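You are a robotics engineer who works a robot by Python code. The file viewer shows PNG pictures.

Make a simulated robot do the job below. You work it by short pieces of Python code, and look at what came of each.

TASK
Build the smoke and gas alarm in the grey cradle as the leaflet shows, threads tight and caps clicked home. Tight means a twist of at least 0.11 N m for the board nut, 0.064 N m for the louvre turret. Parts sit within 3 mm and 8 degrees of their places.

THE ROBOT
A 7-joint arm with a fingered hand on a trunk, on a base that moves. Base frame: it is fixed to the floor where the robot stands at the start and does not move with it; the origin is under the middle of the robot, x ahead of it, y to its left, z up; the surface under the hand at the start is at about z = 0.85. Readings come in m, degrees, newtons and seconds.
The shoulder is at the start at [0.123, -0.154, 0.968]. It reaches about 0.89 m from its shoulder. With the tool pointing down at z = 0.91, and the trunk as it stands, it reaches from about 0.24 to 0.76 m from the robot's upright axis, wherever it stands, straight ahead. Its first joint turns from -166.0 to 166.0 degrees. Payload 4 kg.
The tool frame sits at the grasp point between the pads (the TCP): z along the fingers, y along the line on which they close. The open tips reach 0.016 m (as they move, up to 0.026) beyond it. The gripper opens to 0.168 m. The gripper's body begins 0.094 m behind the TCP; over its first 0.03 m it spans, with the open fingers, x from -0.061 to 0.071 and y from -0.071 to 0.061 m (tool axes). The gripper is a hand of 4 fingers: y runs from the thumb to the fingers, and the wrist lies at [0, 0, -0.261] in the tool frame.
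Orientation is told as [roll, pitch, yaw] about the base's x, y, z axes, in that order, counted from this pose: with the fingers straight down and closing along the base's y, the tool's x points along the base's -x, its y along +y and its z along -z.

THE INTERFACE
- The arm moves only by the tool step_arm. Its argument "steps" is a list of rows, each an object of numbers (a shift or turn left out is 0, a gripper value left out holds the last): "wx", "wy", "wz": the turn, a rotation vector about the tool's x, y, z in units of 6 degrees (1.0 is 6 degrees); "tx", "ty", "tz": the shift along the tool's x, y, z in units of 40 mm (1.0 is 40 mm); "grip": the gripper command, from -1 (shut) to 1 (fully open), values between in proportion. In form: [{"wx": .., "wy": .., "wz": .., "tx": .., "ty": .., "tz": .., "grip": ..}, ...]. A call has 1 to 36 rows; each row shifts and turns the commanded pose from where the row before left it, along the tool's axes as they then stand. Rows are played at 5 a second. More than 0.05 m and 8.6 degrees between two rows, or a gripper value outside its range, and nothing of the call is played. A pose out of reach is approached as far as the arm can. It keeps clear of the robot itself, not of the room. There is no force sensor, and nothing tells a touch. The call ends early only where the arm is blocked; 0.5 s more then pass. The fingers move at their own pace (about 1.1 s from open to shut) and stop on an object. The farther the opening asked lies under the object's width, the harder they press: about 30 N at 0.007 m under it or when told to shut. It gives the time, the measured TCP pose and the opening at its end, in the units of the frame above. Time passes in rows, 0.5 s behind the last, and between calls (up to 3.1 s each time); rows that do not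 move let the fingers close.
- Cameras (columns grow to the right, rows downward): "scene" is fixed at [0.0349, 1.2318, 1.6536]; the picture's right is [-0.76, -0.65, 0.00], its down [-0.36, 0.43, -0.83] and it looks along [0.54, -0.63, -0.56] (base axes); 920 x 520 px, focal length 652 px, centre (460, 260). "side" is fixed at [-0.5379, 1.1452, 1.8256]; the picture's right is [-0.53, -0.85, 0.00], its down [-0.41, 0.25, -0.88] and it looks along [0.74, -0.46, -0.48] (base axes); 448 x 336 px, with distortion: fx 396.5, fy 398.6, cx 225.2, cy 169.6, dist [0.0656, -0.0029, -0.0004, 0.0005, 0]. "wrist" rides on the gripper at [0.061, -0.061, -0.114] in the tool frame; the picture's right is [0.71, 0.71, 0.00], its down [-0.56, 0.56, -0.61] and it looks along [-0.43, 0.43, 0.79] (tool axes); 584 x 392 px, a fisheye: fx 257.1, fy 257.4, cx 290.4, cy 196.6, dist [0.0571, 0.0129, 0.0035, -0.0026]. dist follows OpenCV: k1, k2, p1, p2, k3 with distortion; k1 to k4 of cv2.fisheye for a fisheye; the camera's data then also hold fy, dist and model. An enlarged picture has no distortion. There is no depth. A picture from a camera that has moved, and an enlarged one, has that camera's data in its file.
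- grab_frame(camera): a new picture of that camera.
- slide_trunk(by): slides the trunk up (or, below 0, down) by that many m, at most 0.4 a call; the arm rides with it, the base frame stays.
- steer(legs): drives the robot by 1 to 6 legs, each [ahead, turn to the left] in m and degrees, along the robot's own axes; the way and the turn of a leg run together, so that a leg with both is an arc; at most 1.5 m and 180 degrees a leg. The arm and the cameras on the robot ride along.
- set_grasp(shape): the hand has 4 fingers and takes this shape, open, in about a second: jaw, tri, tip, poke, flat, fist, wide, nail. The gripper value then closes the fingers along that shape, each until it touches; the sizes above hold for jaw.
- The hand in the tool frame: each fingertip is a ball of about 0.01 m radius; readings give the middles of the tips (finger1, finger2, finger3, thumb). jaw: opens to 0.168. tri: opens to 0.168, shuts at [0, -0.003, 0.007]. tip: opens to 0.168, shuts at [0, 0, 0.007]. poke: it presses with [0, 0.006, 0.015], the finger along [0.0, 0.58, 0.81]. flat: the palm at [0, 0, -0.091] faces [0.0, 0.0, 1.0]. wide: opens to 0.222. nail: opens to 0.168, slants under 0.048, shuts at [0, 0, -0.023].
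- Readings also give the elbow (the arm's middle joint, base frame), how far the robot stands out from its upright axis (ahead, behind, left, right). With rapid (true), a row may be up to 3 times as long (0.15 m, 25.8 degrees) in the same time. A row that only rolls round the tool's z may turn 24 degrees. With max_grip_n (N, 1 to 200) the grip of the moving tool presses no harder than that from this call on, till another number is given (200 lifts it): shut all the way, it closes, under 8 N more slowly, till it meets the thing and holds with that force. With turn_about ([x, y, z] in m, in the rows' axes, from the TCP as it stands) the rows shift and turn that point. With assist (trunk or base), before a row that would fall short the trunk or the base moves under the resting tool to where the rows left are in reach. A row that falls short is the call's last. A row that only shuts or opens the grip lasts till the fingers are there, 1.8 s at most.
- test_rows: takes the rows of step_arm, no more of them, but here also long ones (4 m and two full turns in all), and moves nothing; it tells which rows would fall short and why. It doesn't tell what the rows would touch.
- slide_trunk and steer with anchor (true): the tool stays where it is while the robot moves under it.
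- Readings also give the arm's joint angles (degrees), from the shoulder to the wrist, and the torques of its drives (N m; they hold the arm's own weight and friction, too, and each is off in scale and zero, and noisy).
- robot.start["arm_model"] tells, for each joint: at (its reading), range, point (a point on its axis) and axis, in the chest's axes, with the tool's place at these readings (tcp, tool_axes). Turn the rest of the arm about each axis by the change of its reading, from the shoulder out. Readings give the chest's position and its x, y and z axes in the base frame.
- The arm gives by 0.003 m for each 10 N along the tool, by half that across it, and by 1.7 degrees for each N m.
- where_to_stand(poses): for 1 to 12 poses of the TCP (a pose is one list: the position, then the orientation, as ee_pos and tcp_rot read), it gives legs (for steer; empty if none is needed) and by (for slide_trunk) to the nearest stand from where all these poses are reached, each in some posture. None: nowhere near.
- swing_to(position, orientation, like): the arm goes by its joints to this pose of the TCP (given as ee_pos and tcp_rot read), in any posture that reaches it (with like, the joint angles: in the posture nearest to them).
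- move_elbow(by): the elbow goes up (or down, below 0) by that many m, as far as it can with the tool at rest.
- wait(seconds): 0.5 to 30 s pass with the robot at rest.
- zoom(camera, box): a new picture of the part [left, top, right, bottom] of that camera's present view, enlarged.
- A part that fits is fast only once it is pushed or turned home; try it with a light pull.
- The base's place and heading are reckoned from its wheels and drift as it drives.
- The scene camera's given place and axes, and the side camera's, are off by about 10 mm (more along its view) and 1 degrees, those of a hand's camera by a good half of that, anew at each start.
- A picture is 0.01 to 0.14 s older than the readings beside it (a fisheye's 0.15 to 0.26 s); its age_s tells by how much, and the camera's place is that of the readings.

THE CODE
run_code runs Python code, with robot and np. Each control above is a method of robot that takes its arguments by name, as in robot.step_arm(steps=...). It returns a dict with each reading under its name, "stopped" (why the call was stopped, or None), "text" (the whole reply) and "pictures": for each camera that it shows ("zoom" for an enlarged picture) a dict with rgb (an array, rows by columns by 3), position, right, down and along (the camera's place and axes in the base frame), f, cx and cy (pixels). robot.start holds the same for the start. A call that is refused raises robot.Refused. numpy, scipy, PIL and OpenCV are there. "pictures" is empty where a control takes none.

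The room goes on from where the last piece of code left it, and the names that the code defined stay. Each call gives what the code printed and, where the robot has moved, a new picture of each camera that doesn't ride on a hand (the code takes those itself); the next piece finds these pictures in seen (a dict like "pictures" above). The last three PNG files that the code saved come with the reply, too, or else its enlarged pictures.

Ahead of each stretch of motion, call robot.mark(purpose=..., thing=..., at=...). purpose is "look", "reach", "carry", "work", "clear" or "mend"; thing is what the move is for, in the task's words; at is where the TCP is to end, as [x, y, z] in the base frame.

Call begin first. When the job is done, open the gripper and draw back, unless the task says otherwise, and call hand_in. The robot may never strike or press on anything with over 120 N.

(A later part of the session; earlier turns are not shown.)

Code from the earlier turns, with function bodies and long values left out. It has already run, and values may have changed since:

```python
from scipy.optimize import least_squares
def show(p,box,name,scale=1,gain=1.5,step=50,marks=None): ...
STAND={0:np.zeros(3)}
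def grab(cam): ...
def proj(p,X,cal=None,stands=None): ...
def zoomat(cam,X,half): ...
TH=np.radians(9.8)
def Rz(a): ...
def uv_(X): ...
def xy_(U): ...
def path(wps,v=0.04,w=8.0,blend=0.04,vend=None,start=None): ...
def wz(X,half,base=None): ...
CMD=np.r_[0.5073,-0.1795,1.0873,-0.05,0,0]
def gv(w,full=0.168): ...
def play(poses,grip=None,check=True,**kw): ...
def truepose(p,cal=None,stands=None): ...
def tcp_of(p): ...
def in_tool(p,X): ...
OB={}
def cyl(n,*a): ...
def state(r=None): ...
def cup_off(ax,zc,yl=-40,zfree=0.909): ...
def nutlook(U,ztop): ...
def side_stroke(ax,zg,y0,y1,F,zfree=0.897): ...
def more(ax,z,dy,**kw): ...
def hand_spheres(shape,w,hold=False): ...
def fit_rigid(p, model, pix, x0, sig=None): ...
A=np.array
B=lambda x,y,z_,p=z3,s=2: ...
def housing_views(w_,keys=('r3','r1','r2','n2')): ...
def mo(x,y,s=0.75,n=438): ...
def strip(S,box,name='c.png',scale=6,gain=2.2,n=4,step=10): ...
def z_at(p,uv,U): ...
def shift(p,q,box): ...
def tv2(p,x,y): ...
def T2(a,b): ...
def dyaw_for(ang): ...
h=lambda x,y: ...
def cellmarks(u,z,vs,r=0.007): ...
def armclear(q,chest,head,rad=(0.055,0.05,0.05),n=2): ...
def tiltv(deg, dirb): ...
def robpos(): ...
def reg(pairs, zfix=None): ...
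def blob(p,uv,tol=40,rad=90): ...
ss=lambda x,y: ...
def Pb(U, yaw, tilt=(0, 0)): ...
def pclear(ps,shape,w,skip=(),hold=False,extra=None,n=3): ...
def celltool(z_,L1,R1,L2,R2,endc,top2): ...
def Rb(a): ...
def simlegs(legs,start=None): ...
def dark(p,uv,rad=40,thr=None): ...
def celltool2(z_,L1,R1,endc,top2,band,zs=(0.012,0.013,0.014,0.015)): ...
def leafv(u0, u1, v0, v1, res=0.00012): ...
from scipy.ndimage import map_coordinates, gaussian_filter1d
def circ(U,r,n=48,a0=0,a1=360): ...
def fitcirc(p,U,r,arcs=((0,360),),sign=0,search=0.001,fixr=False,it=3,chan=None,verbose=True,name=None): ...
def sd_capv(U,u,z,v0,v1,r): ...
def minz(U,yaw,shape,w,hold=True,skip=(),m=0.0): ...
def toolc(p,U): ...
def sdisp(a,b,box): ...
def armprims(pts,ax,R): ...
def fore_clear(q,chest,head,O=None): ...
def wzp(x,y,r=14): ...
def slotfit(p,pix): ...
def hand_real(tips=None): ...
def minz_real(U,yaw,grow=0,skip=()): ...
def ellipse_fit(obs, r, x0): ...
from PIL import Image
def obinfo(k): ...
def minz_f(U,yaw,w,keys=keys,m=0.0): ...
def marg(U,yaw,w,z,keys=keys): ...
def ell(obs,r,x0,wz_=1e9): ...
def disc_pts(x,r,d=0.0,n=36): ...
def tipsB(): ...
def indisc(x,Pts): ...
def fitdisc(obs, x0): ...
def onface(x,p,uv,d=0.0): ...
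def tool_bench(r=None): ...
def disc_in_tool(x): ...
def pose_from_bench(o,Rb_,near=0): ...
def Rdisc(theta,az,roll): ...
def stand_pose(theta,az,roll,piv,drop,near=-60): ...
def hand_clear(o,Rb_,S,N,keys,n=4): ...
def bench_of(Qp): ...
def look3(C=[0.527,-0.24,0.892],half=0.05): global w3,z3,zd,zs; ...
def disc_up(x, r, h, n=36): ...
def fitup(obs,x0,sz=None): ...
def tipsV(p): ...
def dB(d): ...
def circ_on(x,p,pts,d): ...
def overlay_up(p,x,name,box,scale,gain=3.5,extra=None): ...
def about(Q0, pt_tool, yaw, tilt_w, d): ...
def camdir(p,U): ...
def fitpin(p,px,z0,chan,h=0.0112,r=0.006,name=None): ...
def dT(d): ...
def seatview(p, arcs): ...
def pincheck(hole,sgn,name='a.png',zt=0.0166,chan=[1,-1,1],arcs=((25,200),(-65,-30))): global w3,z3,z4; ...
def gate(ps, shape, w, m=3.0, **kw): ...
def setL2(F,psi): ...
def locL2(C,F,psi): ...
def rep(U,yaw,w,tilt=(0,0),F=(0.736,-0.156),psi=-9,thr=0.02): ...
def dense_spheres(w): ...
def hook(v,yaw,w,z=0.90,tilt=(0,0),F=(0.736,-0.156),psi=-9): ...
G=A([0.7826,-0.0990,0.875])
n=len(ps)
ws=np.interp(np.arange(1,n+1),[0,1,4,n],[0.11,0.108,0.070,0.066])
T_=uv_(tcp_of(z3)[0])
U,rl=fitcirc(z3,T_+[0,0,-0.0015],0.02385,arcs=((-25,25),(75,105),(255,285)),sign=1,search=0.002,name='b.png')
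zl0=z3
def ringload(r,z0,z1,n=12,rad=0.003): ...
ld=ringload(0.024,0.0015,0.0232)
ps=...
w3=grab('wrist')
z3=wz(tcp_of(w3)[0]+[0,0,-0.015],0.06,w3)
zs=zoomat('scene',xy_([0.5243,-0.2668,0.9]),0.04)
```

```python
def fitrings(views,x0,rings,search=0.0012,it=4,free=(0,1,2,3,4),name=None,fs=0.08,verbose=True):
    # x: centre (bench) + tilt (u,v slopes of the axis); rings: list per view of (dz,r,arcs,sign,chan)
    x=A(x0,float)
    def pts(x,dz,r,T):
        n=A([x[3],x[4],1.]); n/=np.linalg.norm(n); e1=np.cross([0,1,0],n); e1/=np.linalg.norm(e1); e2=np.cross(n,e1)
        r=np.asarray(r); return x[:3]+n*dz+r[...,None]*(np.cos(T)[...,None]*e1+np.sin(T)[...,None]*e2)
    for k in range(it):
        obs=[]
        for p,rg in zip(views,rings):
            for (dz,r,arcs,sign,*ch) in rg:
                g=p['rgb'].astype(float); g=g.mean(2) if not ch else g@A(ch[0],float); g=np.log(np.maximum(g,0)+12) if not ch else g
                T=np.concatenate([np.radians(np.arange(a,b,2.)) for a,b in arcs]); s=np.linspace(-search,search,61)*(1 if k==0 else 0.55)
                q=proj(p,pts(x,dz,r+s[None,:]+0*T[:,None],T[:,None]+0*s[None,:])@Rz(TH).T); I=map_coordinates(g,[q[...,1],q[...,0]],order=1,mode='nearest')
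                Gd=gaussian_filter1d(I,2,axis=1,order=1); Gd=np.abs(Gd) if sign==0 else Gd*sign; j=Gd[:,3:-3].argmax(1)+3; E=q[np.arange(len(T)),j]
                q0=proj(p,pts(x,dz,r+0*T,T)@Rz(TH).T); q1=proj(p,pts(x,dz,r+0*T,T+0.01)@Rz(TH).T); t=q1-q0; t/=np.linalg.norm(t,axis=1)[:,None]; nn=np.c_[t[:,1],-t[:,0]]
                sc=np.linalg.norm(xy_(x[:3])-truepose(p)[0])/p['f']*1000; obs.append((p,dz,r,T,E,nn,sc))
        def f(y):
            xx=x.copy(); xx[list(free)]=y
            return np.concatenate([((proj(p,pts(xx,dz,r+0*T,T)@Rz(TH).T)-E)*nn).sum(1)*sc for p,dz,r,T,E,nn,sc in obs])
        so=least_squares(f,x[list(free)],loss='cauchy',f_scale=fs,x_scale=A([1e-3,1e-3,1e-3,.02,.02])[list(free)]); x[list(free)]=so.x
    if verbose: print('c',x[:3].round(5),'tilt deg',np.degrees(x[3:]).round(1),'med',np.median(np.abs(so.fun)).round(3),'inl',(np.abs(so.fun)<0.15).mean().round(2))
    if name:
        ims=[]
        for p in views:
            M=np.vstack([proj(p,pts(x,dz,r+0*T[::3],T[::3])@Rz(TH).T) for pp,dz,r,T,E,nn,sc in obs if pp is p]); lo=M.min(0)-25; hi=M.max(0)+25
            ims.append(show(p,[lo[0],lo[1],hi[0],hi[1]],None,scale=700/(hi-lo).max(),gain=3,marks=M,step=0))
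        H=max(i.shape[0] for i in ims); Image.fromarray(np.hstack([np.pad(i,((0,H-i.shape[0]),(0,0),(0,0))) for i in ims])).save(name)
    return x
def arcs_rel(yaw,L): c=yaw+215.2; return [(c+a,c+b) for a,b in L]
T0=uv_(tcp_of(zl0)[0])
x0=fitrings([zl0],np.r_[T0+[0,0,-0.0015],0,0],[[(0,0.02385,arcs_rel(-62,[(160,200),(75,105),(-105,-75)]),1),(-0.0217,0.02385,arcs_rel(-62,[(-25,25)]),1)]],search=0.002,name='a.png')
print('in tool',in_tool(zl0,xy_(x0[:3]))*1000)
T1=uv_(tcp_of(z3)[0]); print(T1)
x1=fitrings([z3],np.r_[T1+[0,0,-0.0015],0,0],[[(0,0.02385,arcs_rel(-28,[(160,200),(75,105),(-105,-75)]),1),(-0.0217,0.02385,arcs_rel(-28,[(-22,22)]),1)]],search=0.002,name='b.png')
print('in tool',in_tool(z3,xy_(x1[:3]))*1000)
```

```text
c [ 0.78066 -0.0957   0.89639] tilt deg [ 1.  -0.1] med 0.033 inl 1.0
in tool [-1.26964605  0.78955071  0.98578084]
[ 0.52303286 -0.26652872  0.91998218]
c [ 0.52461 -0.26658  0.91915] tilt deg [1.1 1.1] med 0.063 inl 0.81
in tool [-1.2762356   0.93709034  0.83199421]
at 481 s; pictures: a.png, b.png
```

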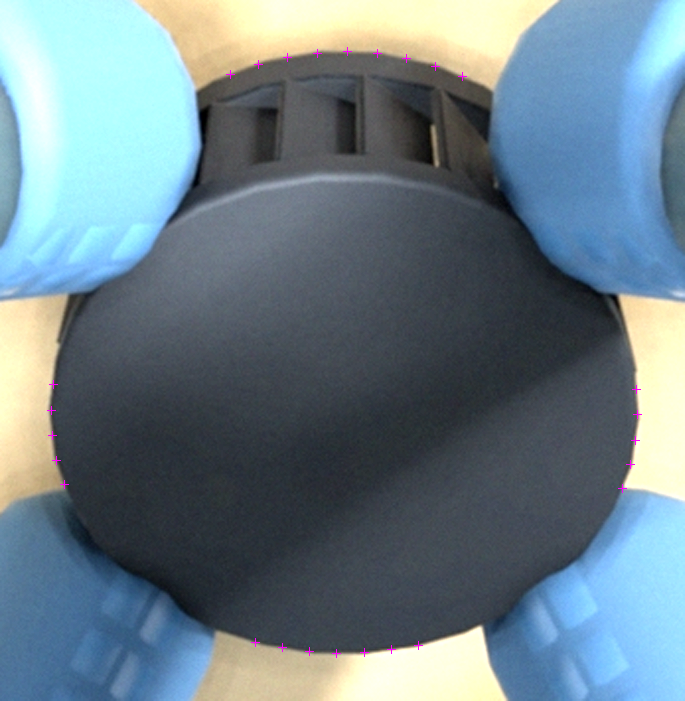

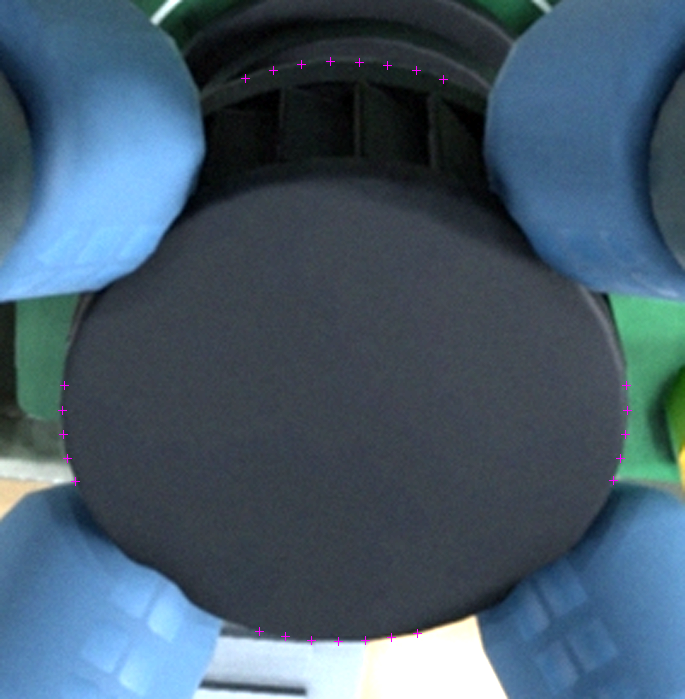

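```python
Uc,_=fitcirc(z3,[0.5248,-0.266,0.8723],0.02787,arcs=arcs_rel(-28,[(-36,36)]),sign=-1,search=0.003,fixr=True)
Uf,_=fitcirc(z3,[0.5243,-0.2668,0.8723],0.0239,arcs=arcs_rel(-28,[(-30,30)]),sign=1,search=0.002,fixr=True,chan=(-1,2,-1))
n1,_=fitcirc(z3,[0.5473,-0.2185,0.884],0.0088,arcs=((-70,70),),sign=-1,search=0.002,chan=(1,0,-1))
zn=wz(xy_([0.4743,-0.2906,0.884]),0.02,w3); n2,_=fitcirc(zn,[0.4743,-0.2906,0.884],0.0088,sign=-1,search=0.002,chan=(1,-0.5,-0.5))
# scene: base and cap in the same picture
zs=zoomat('scene',xy_([0.5243,-0.2668,0.9]),0.04)
b=fitrings([zs],[0.5243,-0.2668,0.8723,0,0],[[(0,0.02787,[(20,90),(165,215)],-1)]],search=0.003,free=(0,1),name='a.png')
M=np.vstack([proj(zs,circ(x1[:3]+b[:3]-Uc,0.02385)),proj(zs,circ(x1[:3]+b[:3]-Uc-[0.0004,0.0003,0.0217],0.02385))])
show(zs,[330,150,600,380],'b.png',scale=4,gain=3.2,marks=M)
```

```text
c [ 0.52456 -0.26552  0.8723 ] D mm 55.74 med res 0.01 inl 1.0
c [ 0.52489 -0.26581  0.8723 ] D mm 47.8 med res 0.101 inl 0.55
c [ 0.546   -0.21757  0.884  ] D mm 17.28 med res 0.056 inl 0.83
c [ 0.47372 -0.28881  0.884  ] D mm 17.24 med res 0.06 inl 0.89
c [ 0.52457 -0.26513  0.8723 ] tilt deg [0. 0.] med 0.056 inl 0.77
at 481 s; pictures: a.png, b.png
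```

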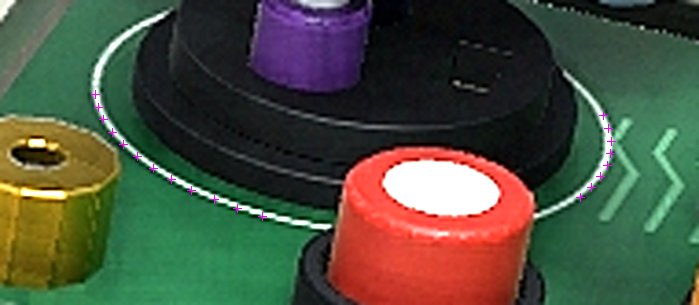

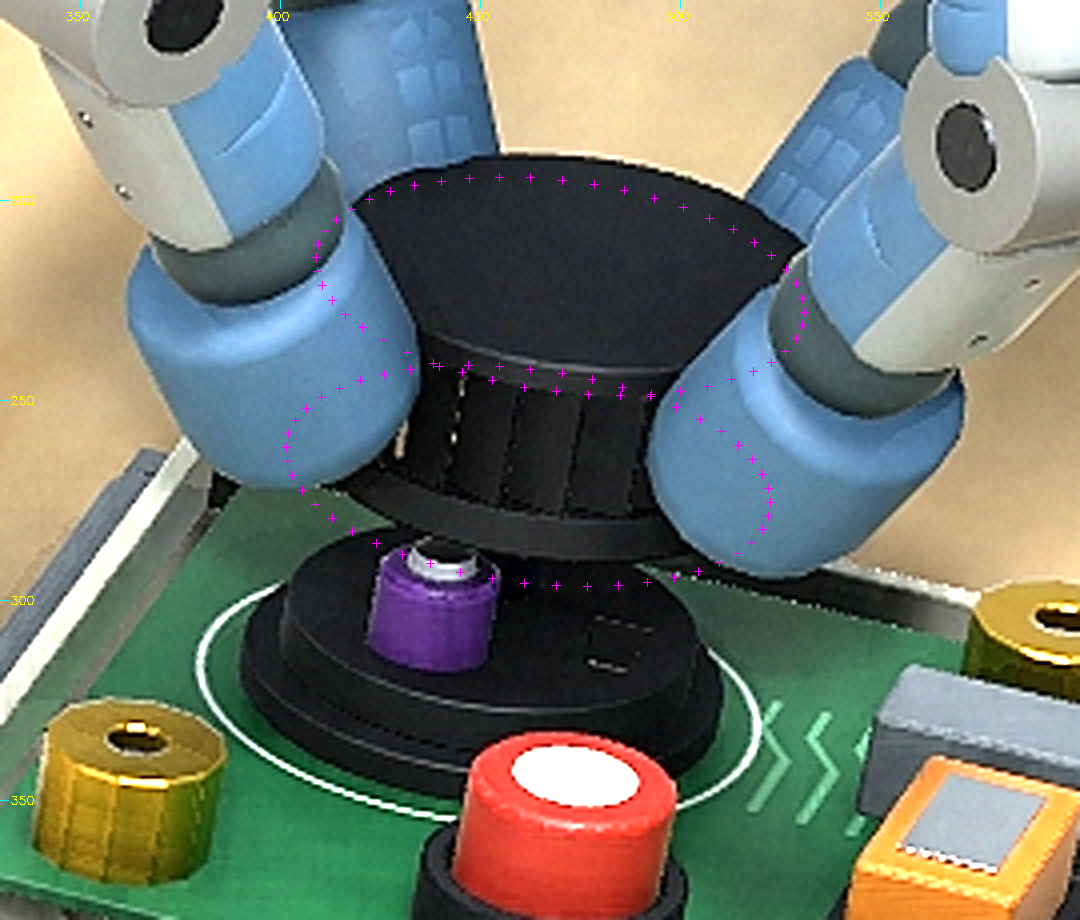

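```python
Q0=CMD.copy()
ps=[Q0+dB([0.0010,0.0011,-0.003]),Q0+dB([0.0013,0.0014,-0.008]),Q0+dB([0.0013,0.0014,-0.013]),Q0+dB([0.0013,0.0014,-0.016])]
r=play(ps); tA=A(r['joint torques'])
def labcheck(yaw=-28):
    global w3,z3,zs,x1
    w3=grab('wrist'); T1=uv_(tcp_of(w3)[0]); z3=wz(xy_(T1)+[0,0,-0.015],0.06,w3); show(z3,[120,100,470,450],'a.png',scale=3,gain=3)
    x1=fitrings([z3],np.r_[T1+[0.0015,0,-0.0009],0.017,0.008],[[(0,0.02385,arcs_rel(yaw,[(160,200),(75,105),(-105,-75)]),1)]],search=0.0015,free=(0,1,2))
    print('in tool',in_tool(z3,xy_(x1[:3]))*1000,'TCP',T1)
    Uc,_=fitcirc(z3,[0.5248,-0.266,0.8723],0.02787,arcs=arcs_rel(yaw,[(-30,30)]),sign=-1,search=0.003,fixr=True)
    zs=zoomat('scene',xy_([0.5243,-0.2668,0.89]),0.04)
    b=fitrings([zs],[0.5243,-0.2668,0.8723,0,0],[[(0,0.02787,[(50,90)],-1)]],search=0.001,free=(0,1),verbose=False) if False else A([0.52457,-0.26513,0.8723])
    c=fitrings([zs],[0.5246,-0.2651,T1[2],0.017,0.008],[[(0,0.02385,[(250,320)],1)]],search=0.004,free=(0,2)); print('scene cap-base',((c[:3]-b)*1000).round(1))
    show(zs,[330,140,600,370],'b.png',scale=4,gain=3.4)
labcheck()
```

```text
t 482.0 stopped None ee [0.5566, -0.1784, 0.9046] [-0.1, 0.2, -29.2] w 0.0451 
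 q [65.1, -106.2, 1.8, 138.3, -0.2, 40.0, -13.5] tau [0.35, -0.15, -6.86, -4.38, -0.03, 0.05, 0.0] chest [0.2386, -0.2309, 1.1027]
 meas-cmd mm [ 0.9  0.8 -1.4] deg [-0.22  0.01  0.22]
c [ 0.52808 -0.26579  0.90355] tilt deg [1.  0.5] med 0.056 inl 0.8
in tool [-2.27381736  1.40034834  2.0125076 ] TCP [ 0.52542974 -0.26549287  0.9055669 ]
c [ 0.52553 -0.26542  0.8723 ] D mm 55.74 med res 0.002 inl 1.0
c [ 0.52564 -0.2651   0.90599] tilt deg [1.  0.5] med 0.039 inl 0.8
scene cap-base [ 1.1  0.  33.7]
at 482 s; pictures: scene, side, a.png, b.png
```

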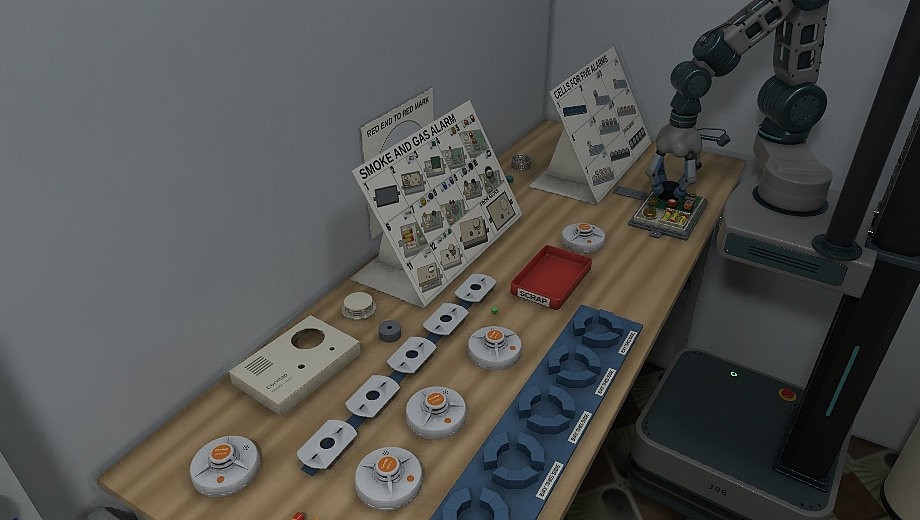

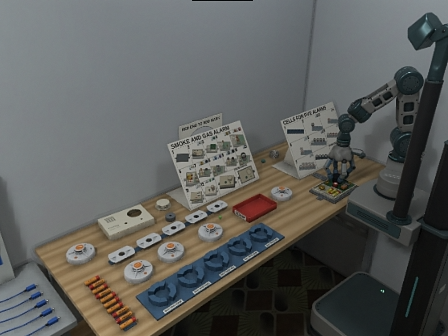

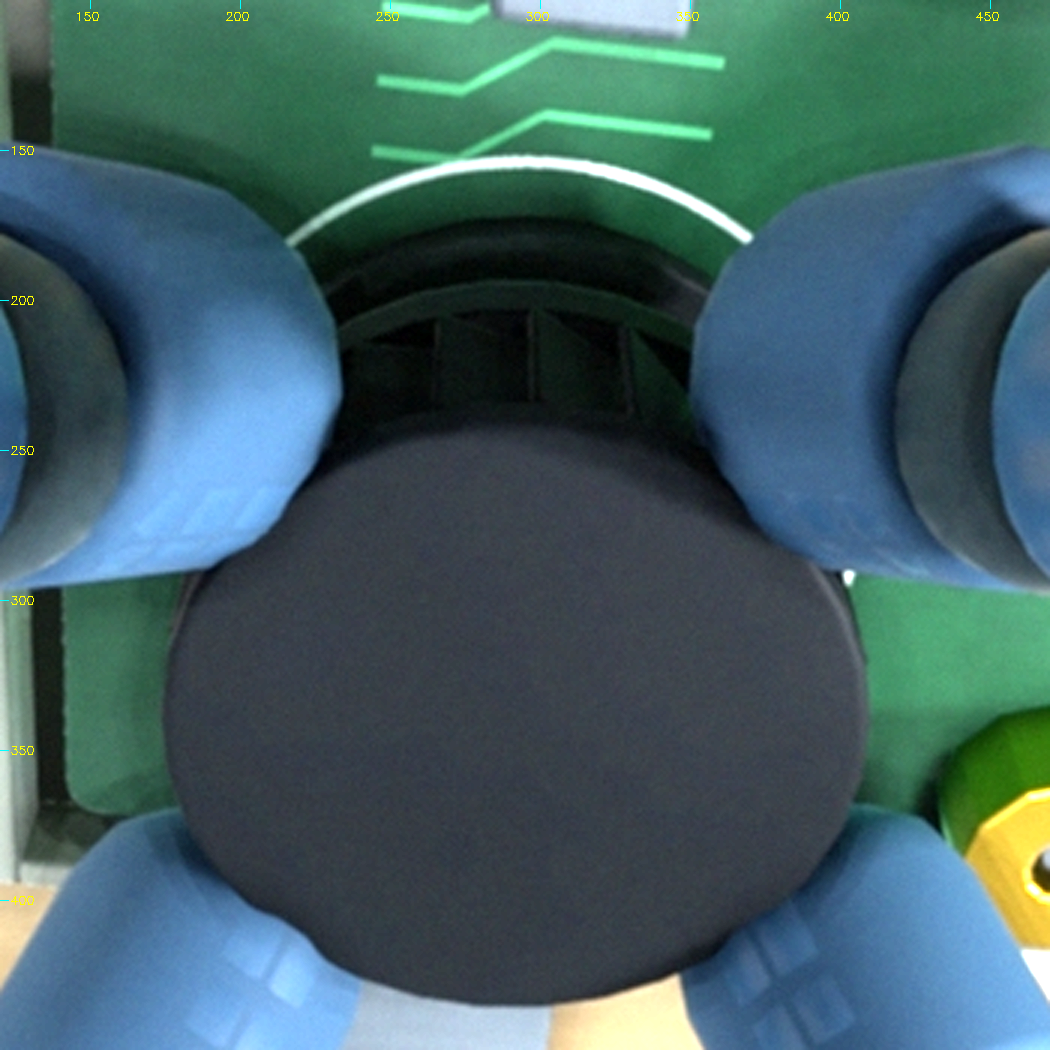

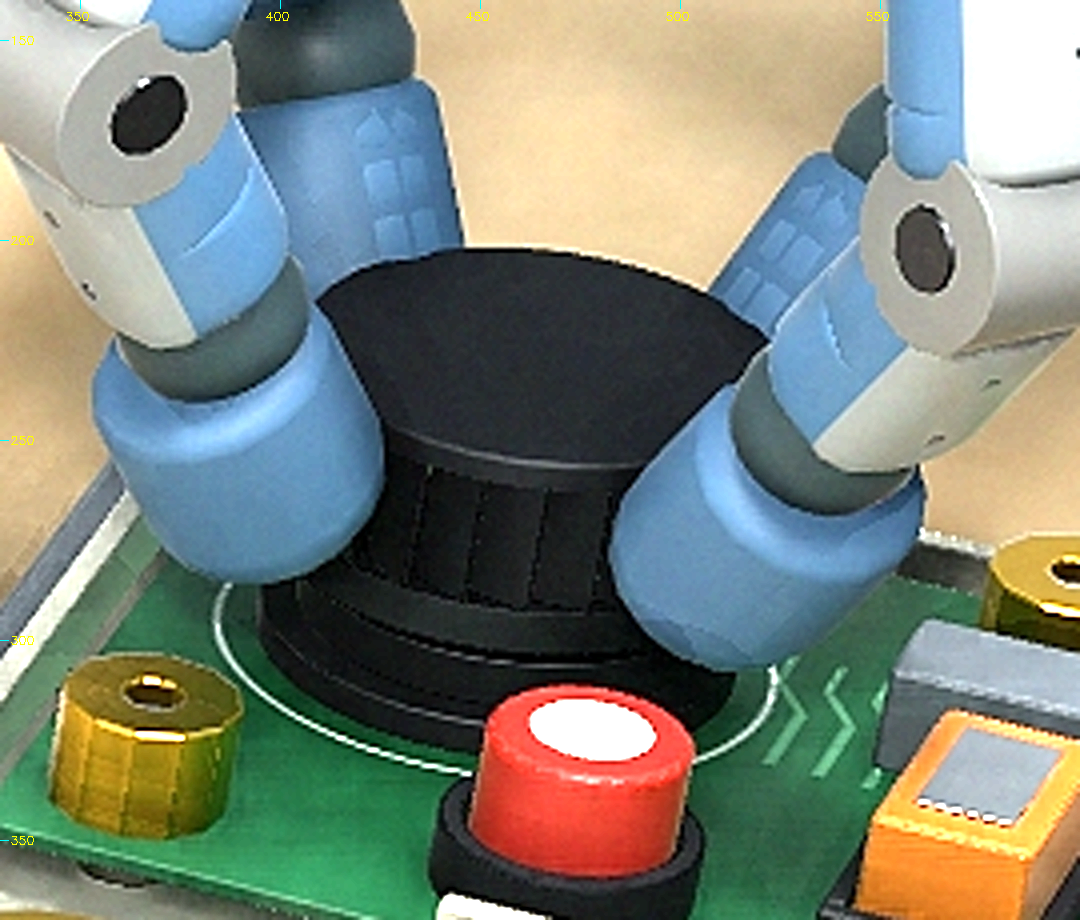

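```python
Q1=CMD+dB([-0.0006,0.0004,0])
r=play([Q1+dB([0,0,-0.002]),Q1+dB([0,0,-0.004]),Q1+dB([0,0,-0.006]),Q1+dB([0,0,-0.0075])]); print(A(r['joint torques'])-tA); state()
labcheck()
```

```text
t 483.3 stopped None ee [0.5544, -0.1777, 0.9009] [0.0, -0.1, -29.3] w 0.0459 
 q [64.9, -106.7, 2.3, 138.9, 0.1, 38.7, -13.0] tau [0.07, -0.39, -5.2, -2.99, 0.01, -0.15, 0.01] chest [0.2382, -0.231, 1.1028]
 meas-cmd mm [-0.7  1.2  2.4] deg [-0.32 -0.05 -0.09]
[-0.28 -0.24  1.66  1.39  0.04 -0.2   0.01]
tips [[29.8, 0.2, 6.1], [0.3, 30.8, 5.7], [-30.8, 0.5, 4.5], [0.3, -29.8, 5.3]]
c [ 0.52607 -0.26421  0.89995] tilt deg [1.  0.5] med 0.127 inl 0.52
in tool [-2.49521825  1.44113665  1.25242294] TCP [ 0.52321859 -0.26380941  0.90120178]
c [ 0.52438 -0.26495  0.8723 ] D mm 55.74 med res 0.007 inl 1.0
c [ 0.52516 -0.2651   0.90248] tilt deg [1.  0.5] med 0.038 inl 0.8
scene cap-base [ 0.6  0.  30.2]
at 483 s; pictures: scene, side, a.png, b.png
```

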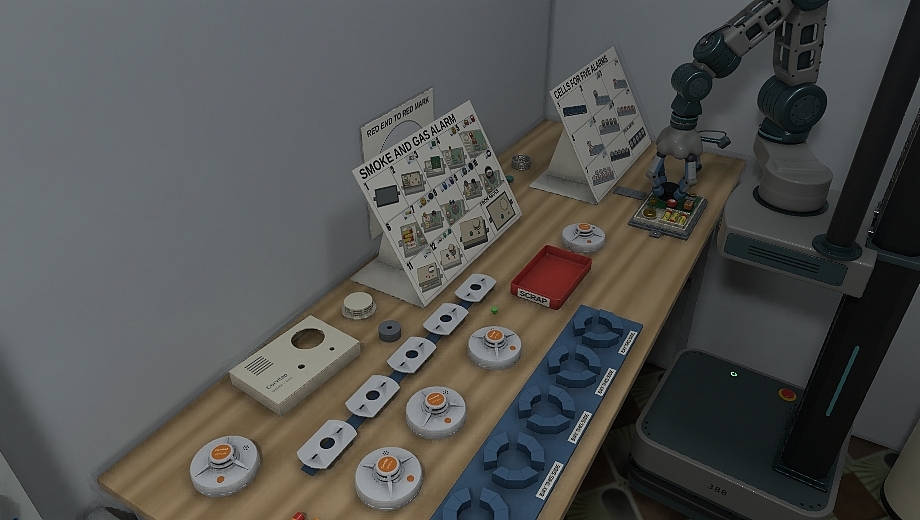

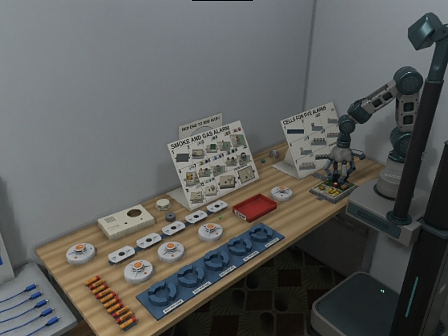

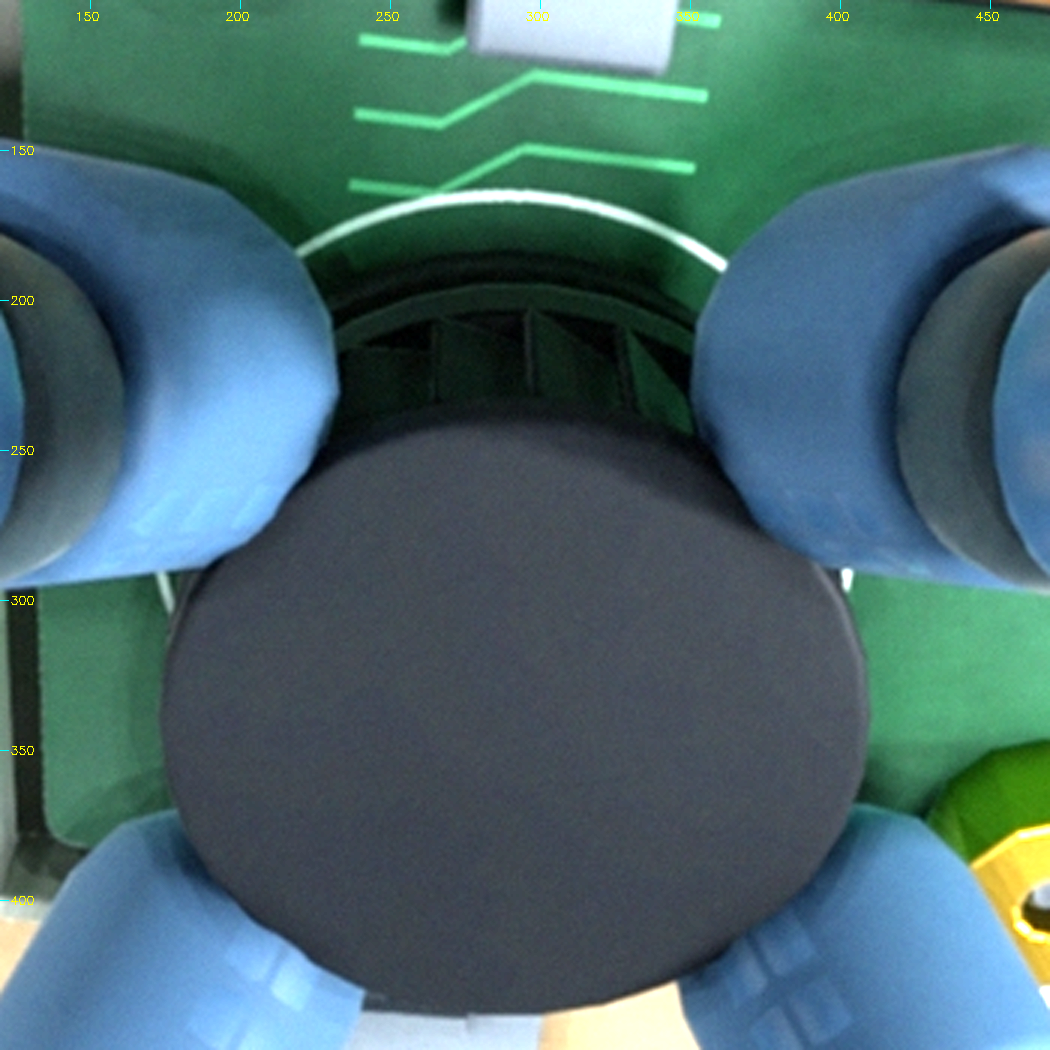

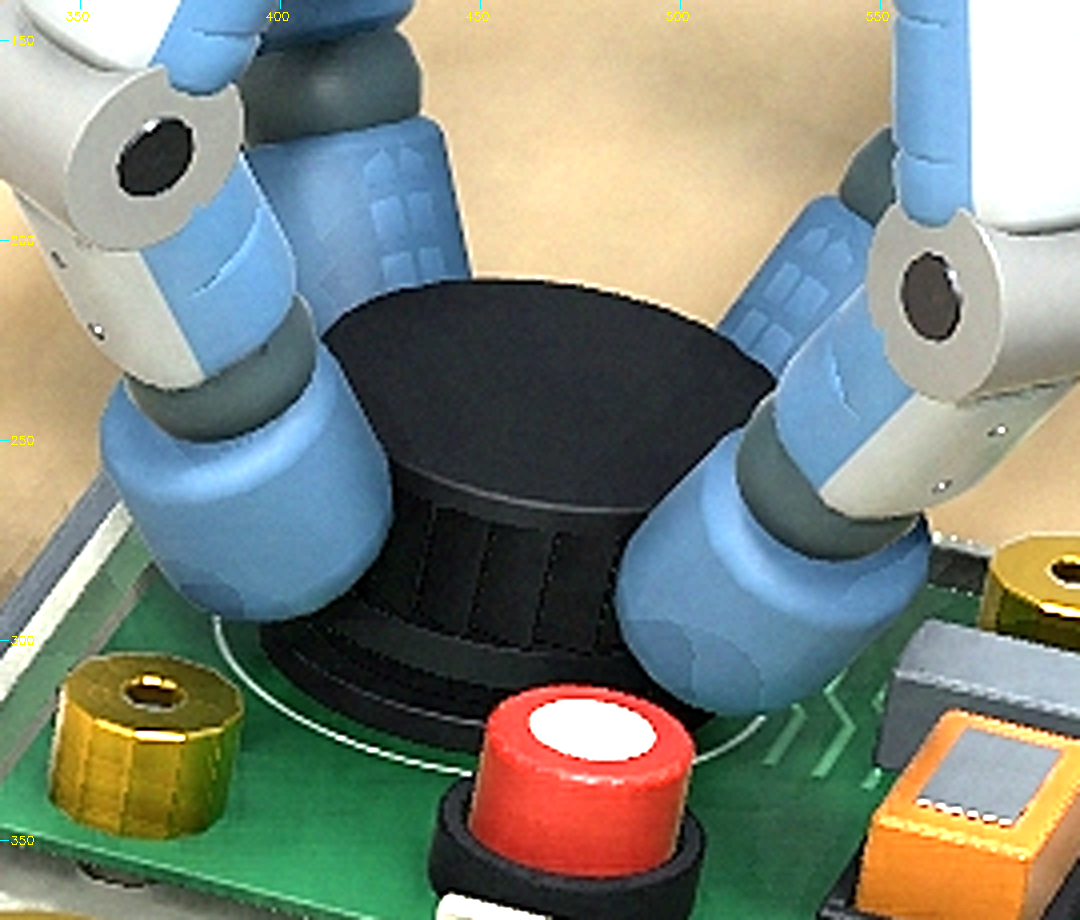

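```python
zA=wz(xy_([0.4743,-0.2906,0.884]),0.016,w3); zB=wz(xy_([0.5473,-0.2185,0.884]),0.016,w3)
Image.fromarray(np.hstack([show(zA,[0,0,584,584],None,scale=1.2,gain=1.2)[:690,:690],show(zB,[0,0,584,584],None,scale=1.2,gain=1.2)[:690,:690]])).save('a.png')
show(w3,[0,0,584,392],'b.png',scale=2.4,gain=1.3)
zs2=zoomat('scene',xy_([0.5243,-0.2668,0.885]),0.02); show(zs2,[250,100,680,420],'c.png',scale=3,gain=4.5)
```

```text
at 483 s; pictures: a.png, b.png, c.png
```

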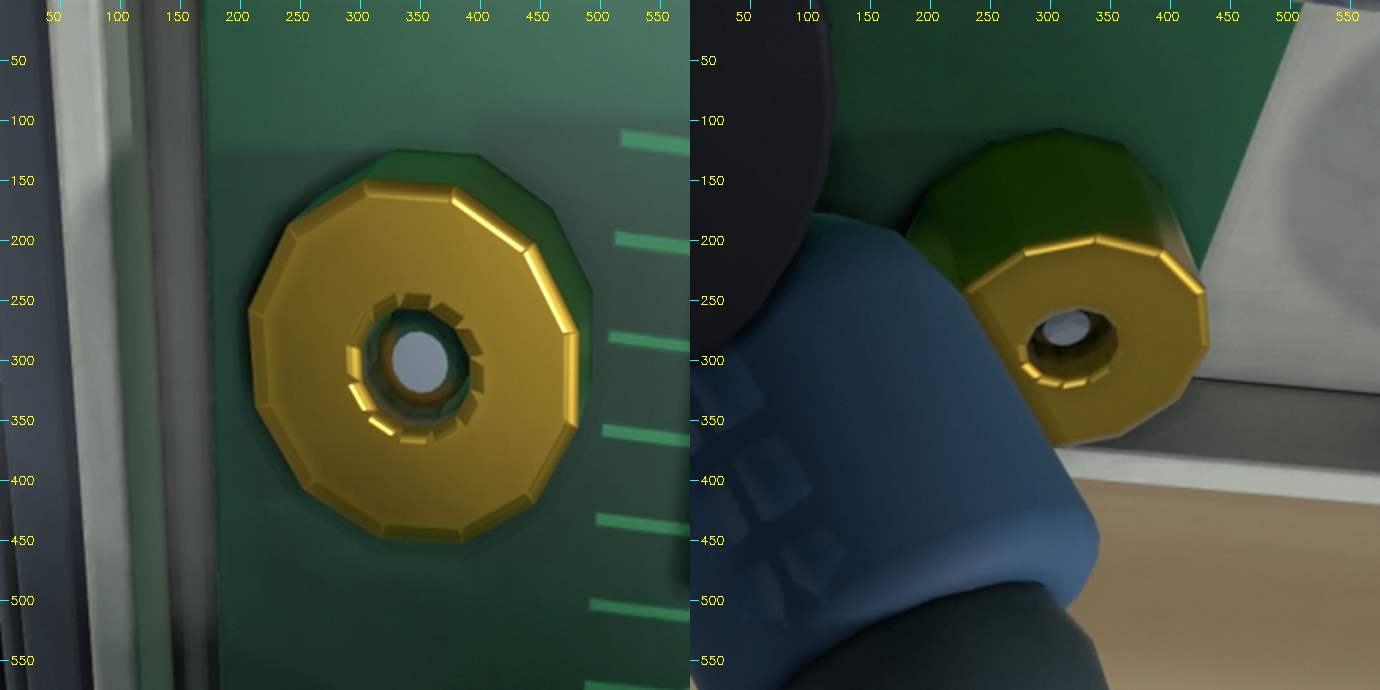

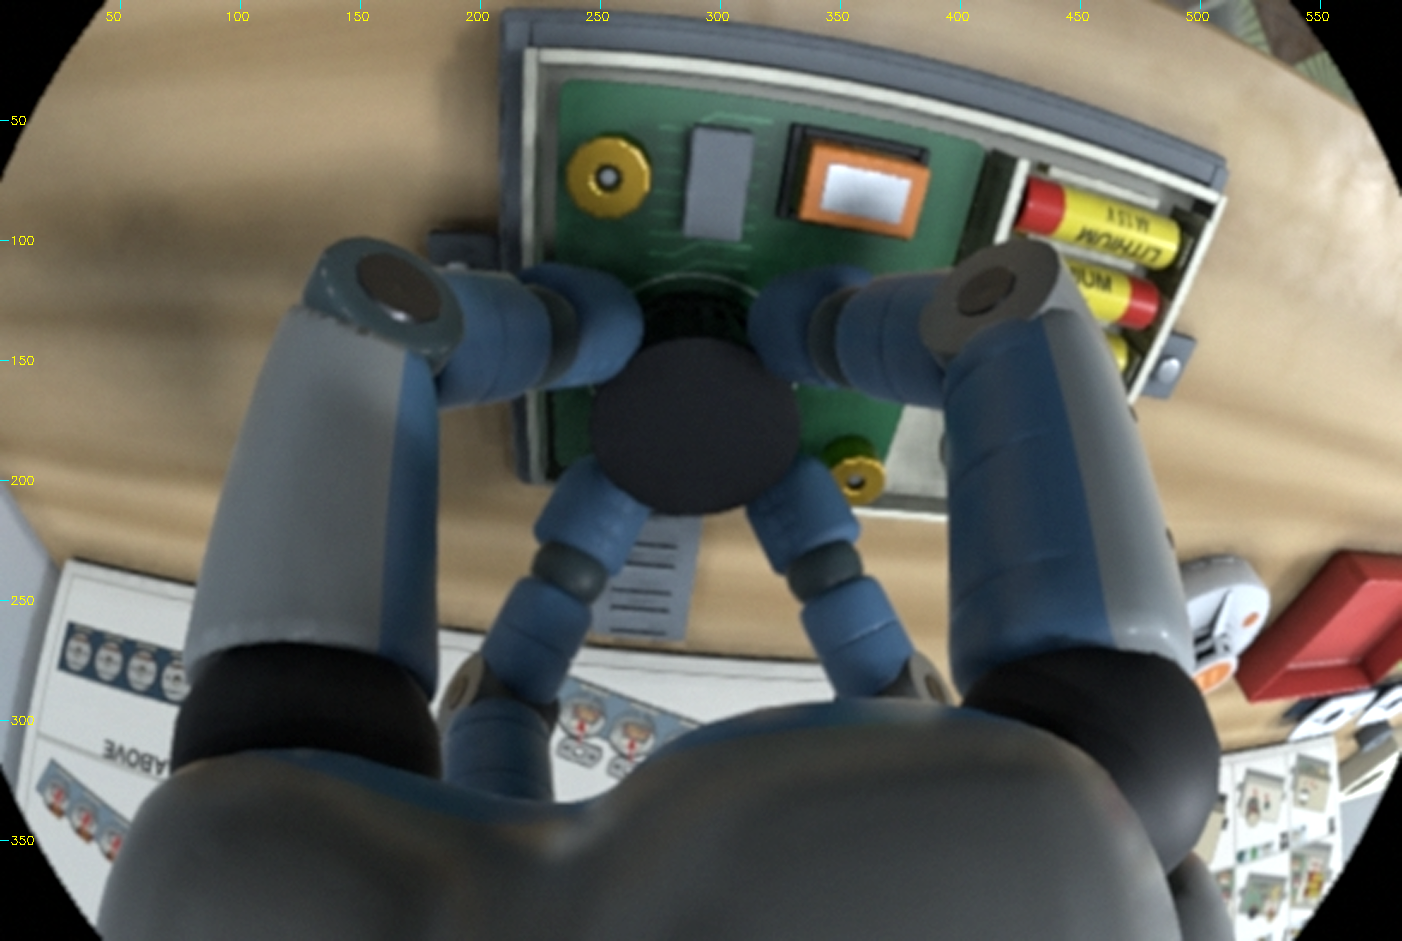

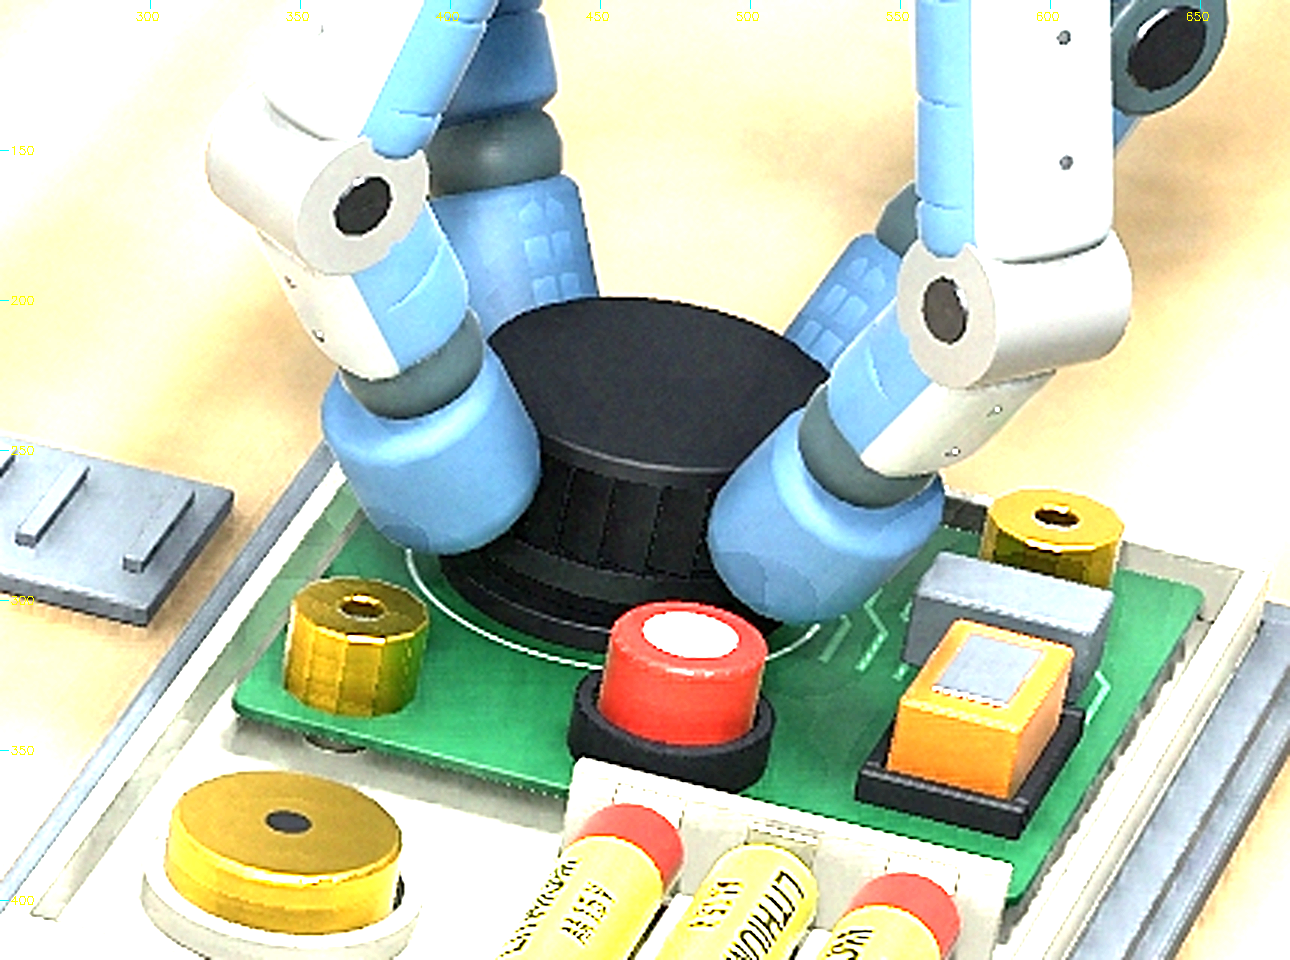

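```python
def shifted(p,d):
    q=dict(p); w=xy_(d)
    if p['cam']=='wrist': w=Rz(-STAND[p['stand']][2])@w
    q['position']=A(p['position'],float)+w; return q
SEAT3=A([0.5243,-0.2668,0.8723])
cw=fitrings([z3],[0.5244,-0.265,0.8723,0,0],[[(0,0.02787,arcs_rel(-28,[(-36,36)])+[(268,276),(97,101)],-1)]],search=0.001,free=(0,1,2),name='a.png')
zw_=shifted(z3,SEAT3-cw[:3]); zs_=shifted(zs,SEAT3-A([0.52457,-0.26513,0.8723]))
xx=fitrings([zw_,zs_],[0.525,-0.266,0.902,0,0],[[(0,0.02385,arcs_rel(-28,[(160,200),(75,105),(-105,-75)]),1),(-0.0217,0.02385,arcs_rel(-28,[(-25,25)]),-1)],[(0,0.02385,[(250,320)],1),(-0.0217,0.02385,[(75,130)],-1)]],search=0.0015,name='b.png')
print('bottom centre - seat',((xx[:3]-0.0217*A([xx[3],xx[4],1])-SEAT3)*1000).round(1))
```

```text
c [ 0.5244  -0.26497  0.87203] tilt deg [0. 0.] med 0.045 inl 0.88
c [ 0.52299 -0.26569  0.90305] tilt deg [-1.7  0.3] med 0.109 inl 0.59
bottom centre - seat [-0.7  1.   9.1]
at 483 s; pictures: a.png, b.png
```

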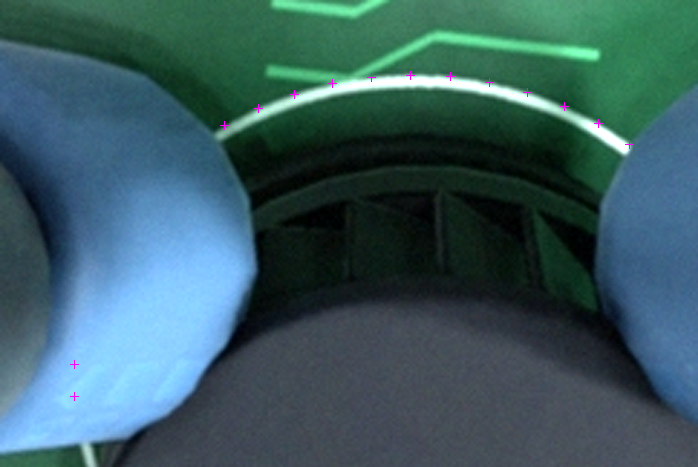

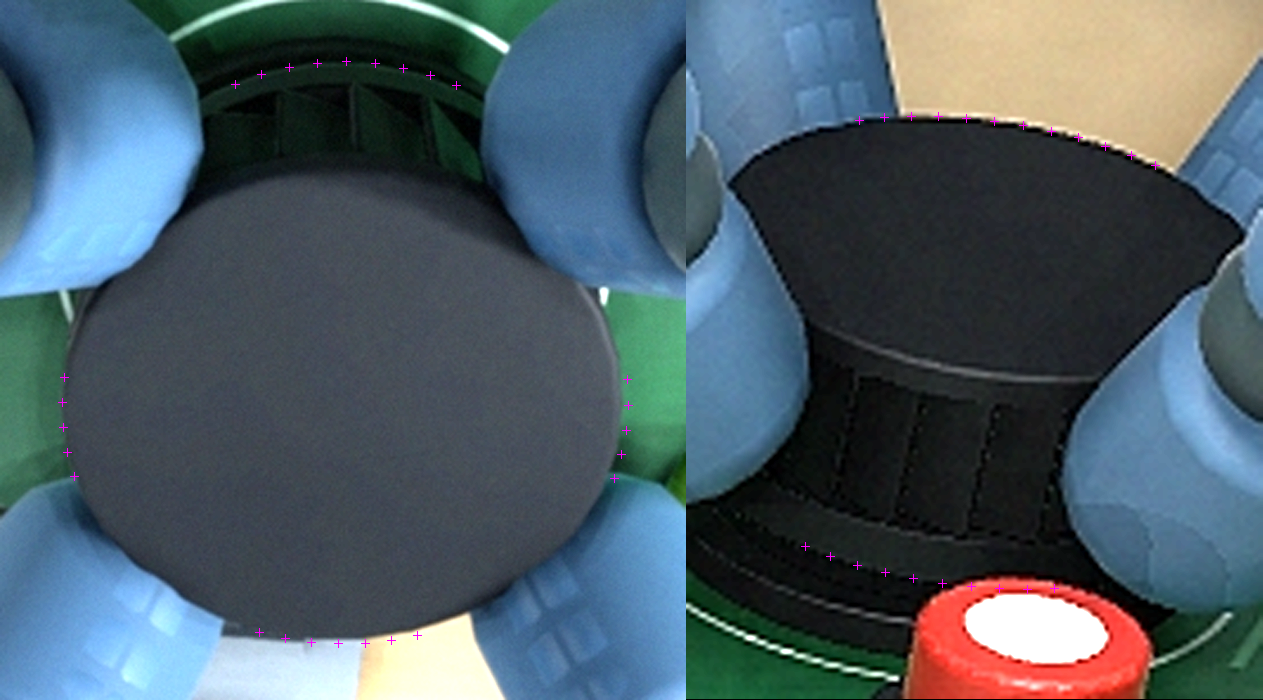

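```python
Q2=CMD.copy()
r=play([Q2+dB([0.0002,-0.0003,0.0022]),Q2+dB([0.0007,-0.0011,0.0026]),Q2+dB([0.0007,-0.0011,0.0012]),Q2+dB([0.0007,-0.0011,0])]); print(A(r['joint torques'])-tA); state()
labcheck()
```

```text
t 484.4 stopped None ee [0.555, -0.1795, 0.8986] [0.0, -0.1, -29.3] w 0.0456 
 q [64.9, -106.4, 2.7, 139.1, 0.1, 38.1, -13.3] tau [0.21, -0.12, -6.75, -3.76, 0.2, 0.11, -0.04] chest [0.2387, -0.2308, 1.1027]
 meas-cmd mm [-0.9  0.4  0.1] deg [-0.32 -0.05 -0.09]
[-0.14  0.03  0.11  0.62  0.23  0.06 -0.04]
tips [[29.3, 0.3, 5.7], [0.3, 30.8, 5.7], [-31.2, -0.2, 5.2], [0.3, -29.8, 5.3]]
c [ 0.52715 -0.26574  0.89748] tilt deg [1.  0.5] med 0.093 inl 0.68
in tool [-2.25584263  1.34177894  1.62817655] TCP [ 0.52454219 -0.26541264  0.89910655]
c [ 0.52454 -0.26534  0.8723 ] D mm 55.74 med res 0.002 inl 1.0
c [ 0.52527 -0.2651   0.89946] tilt deg [1.  0.5] med 0.062 inl 0.69
scene cap-base [ 0.7  0.  27.2]
at 484 s; pictures: scene, side, a.png, b.png
```

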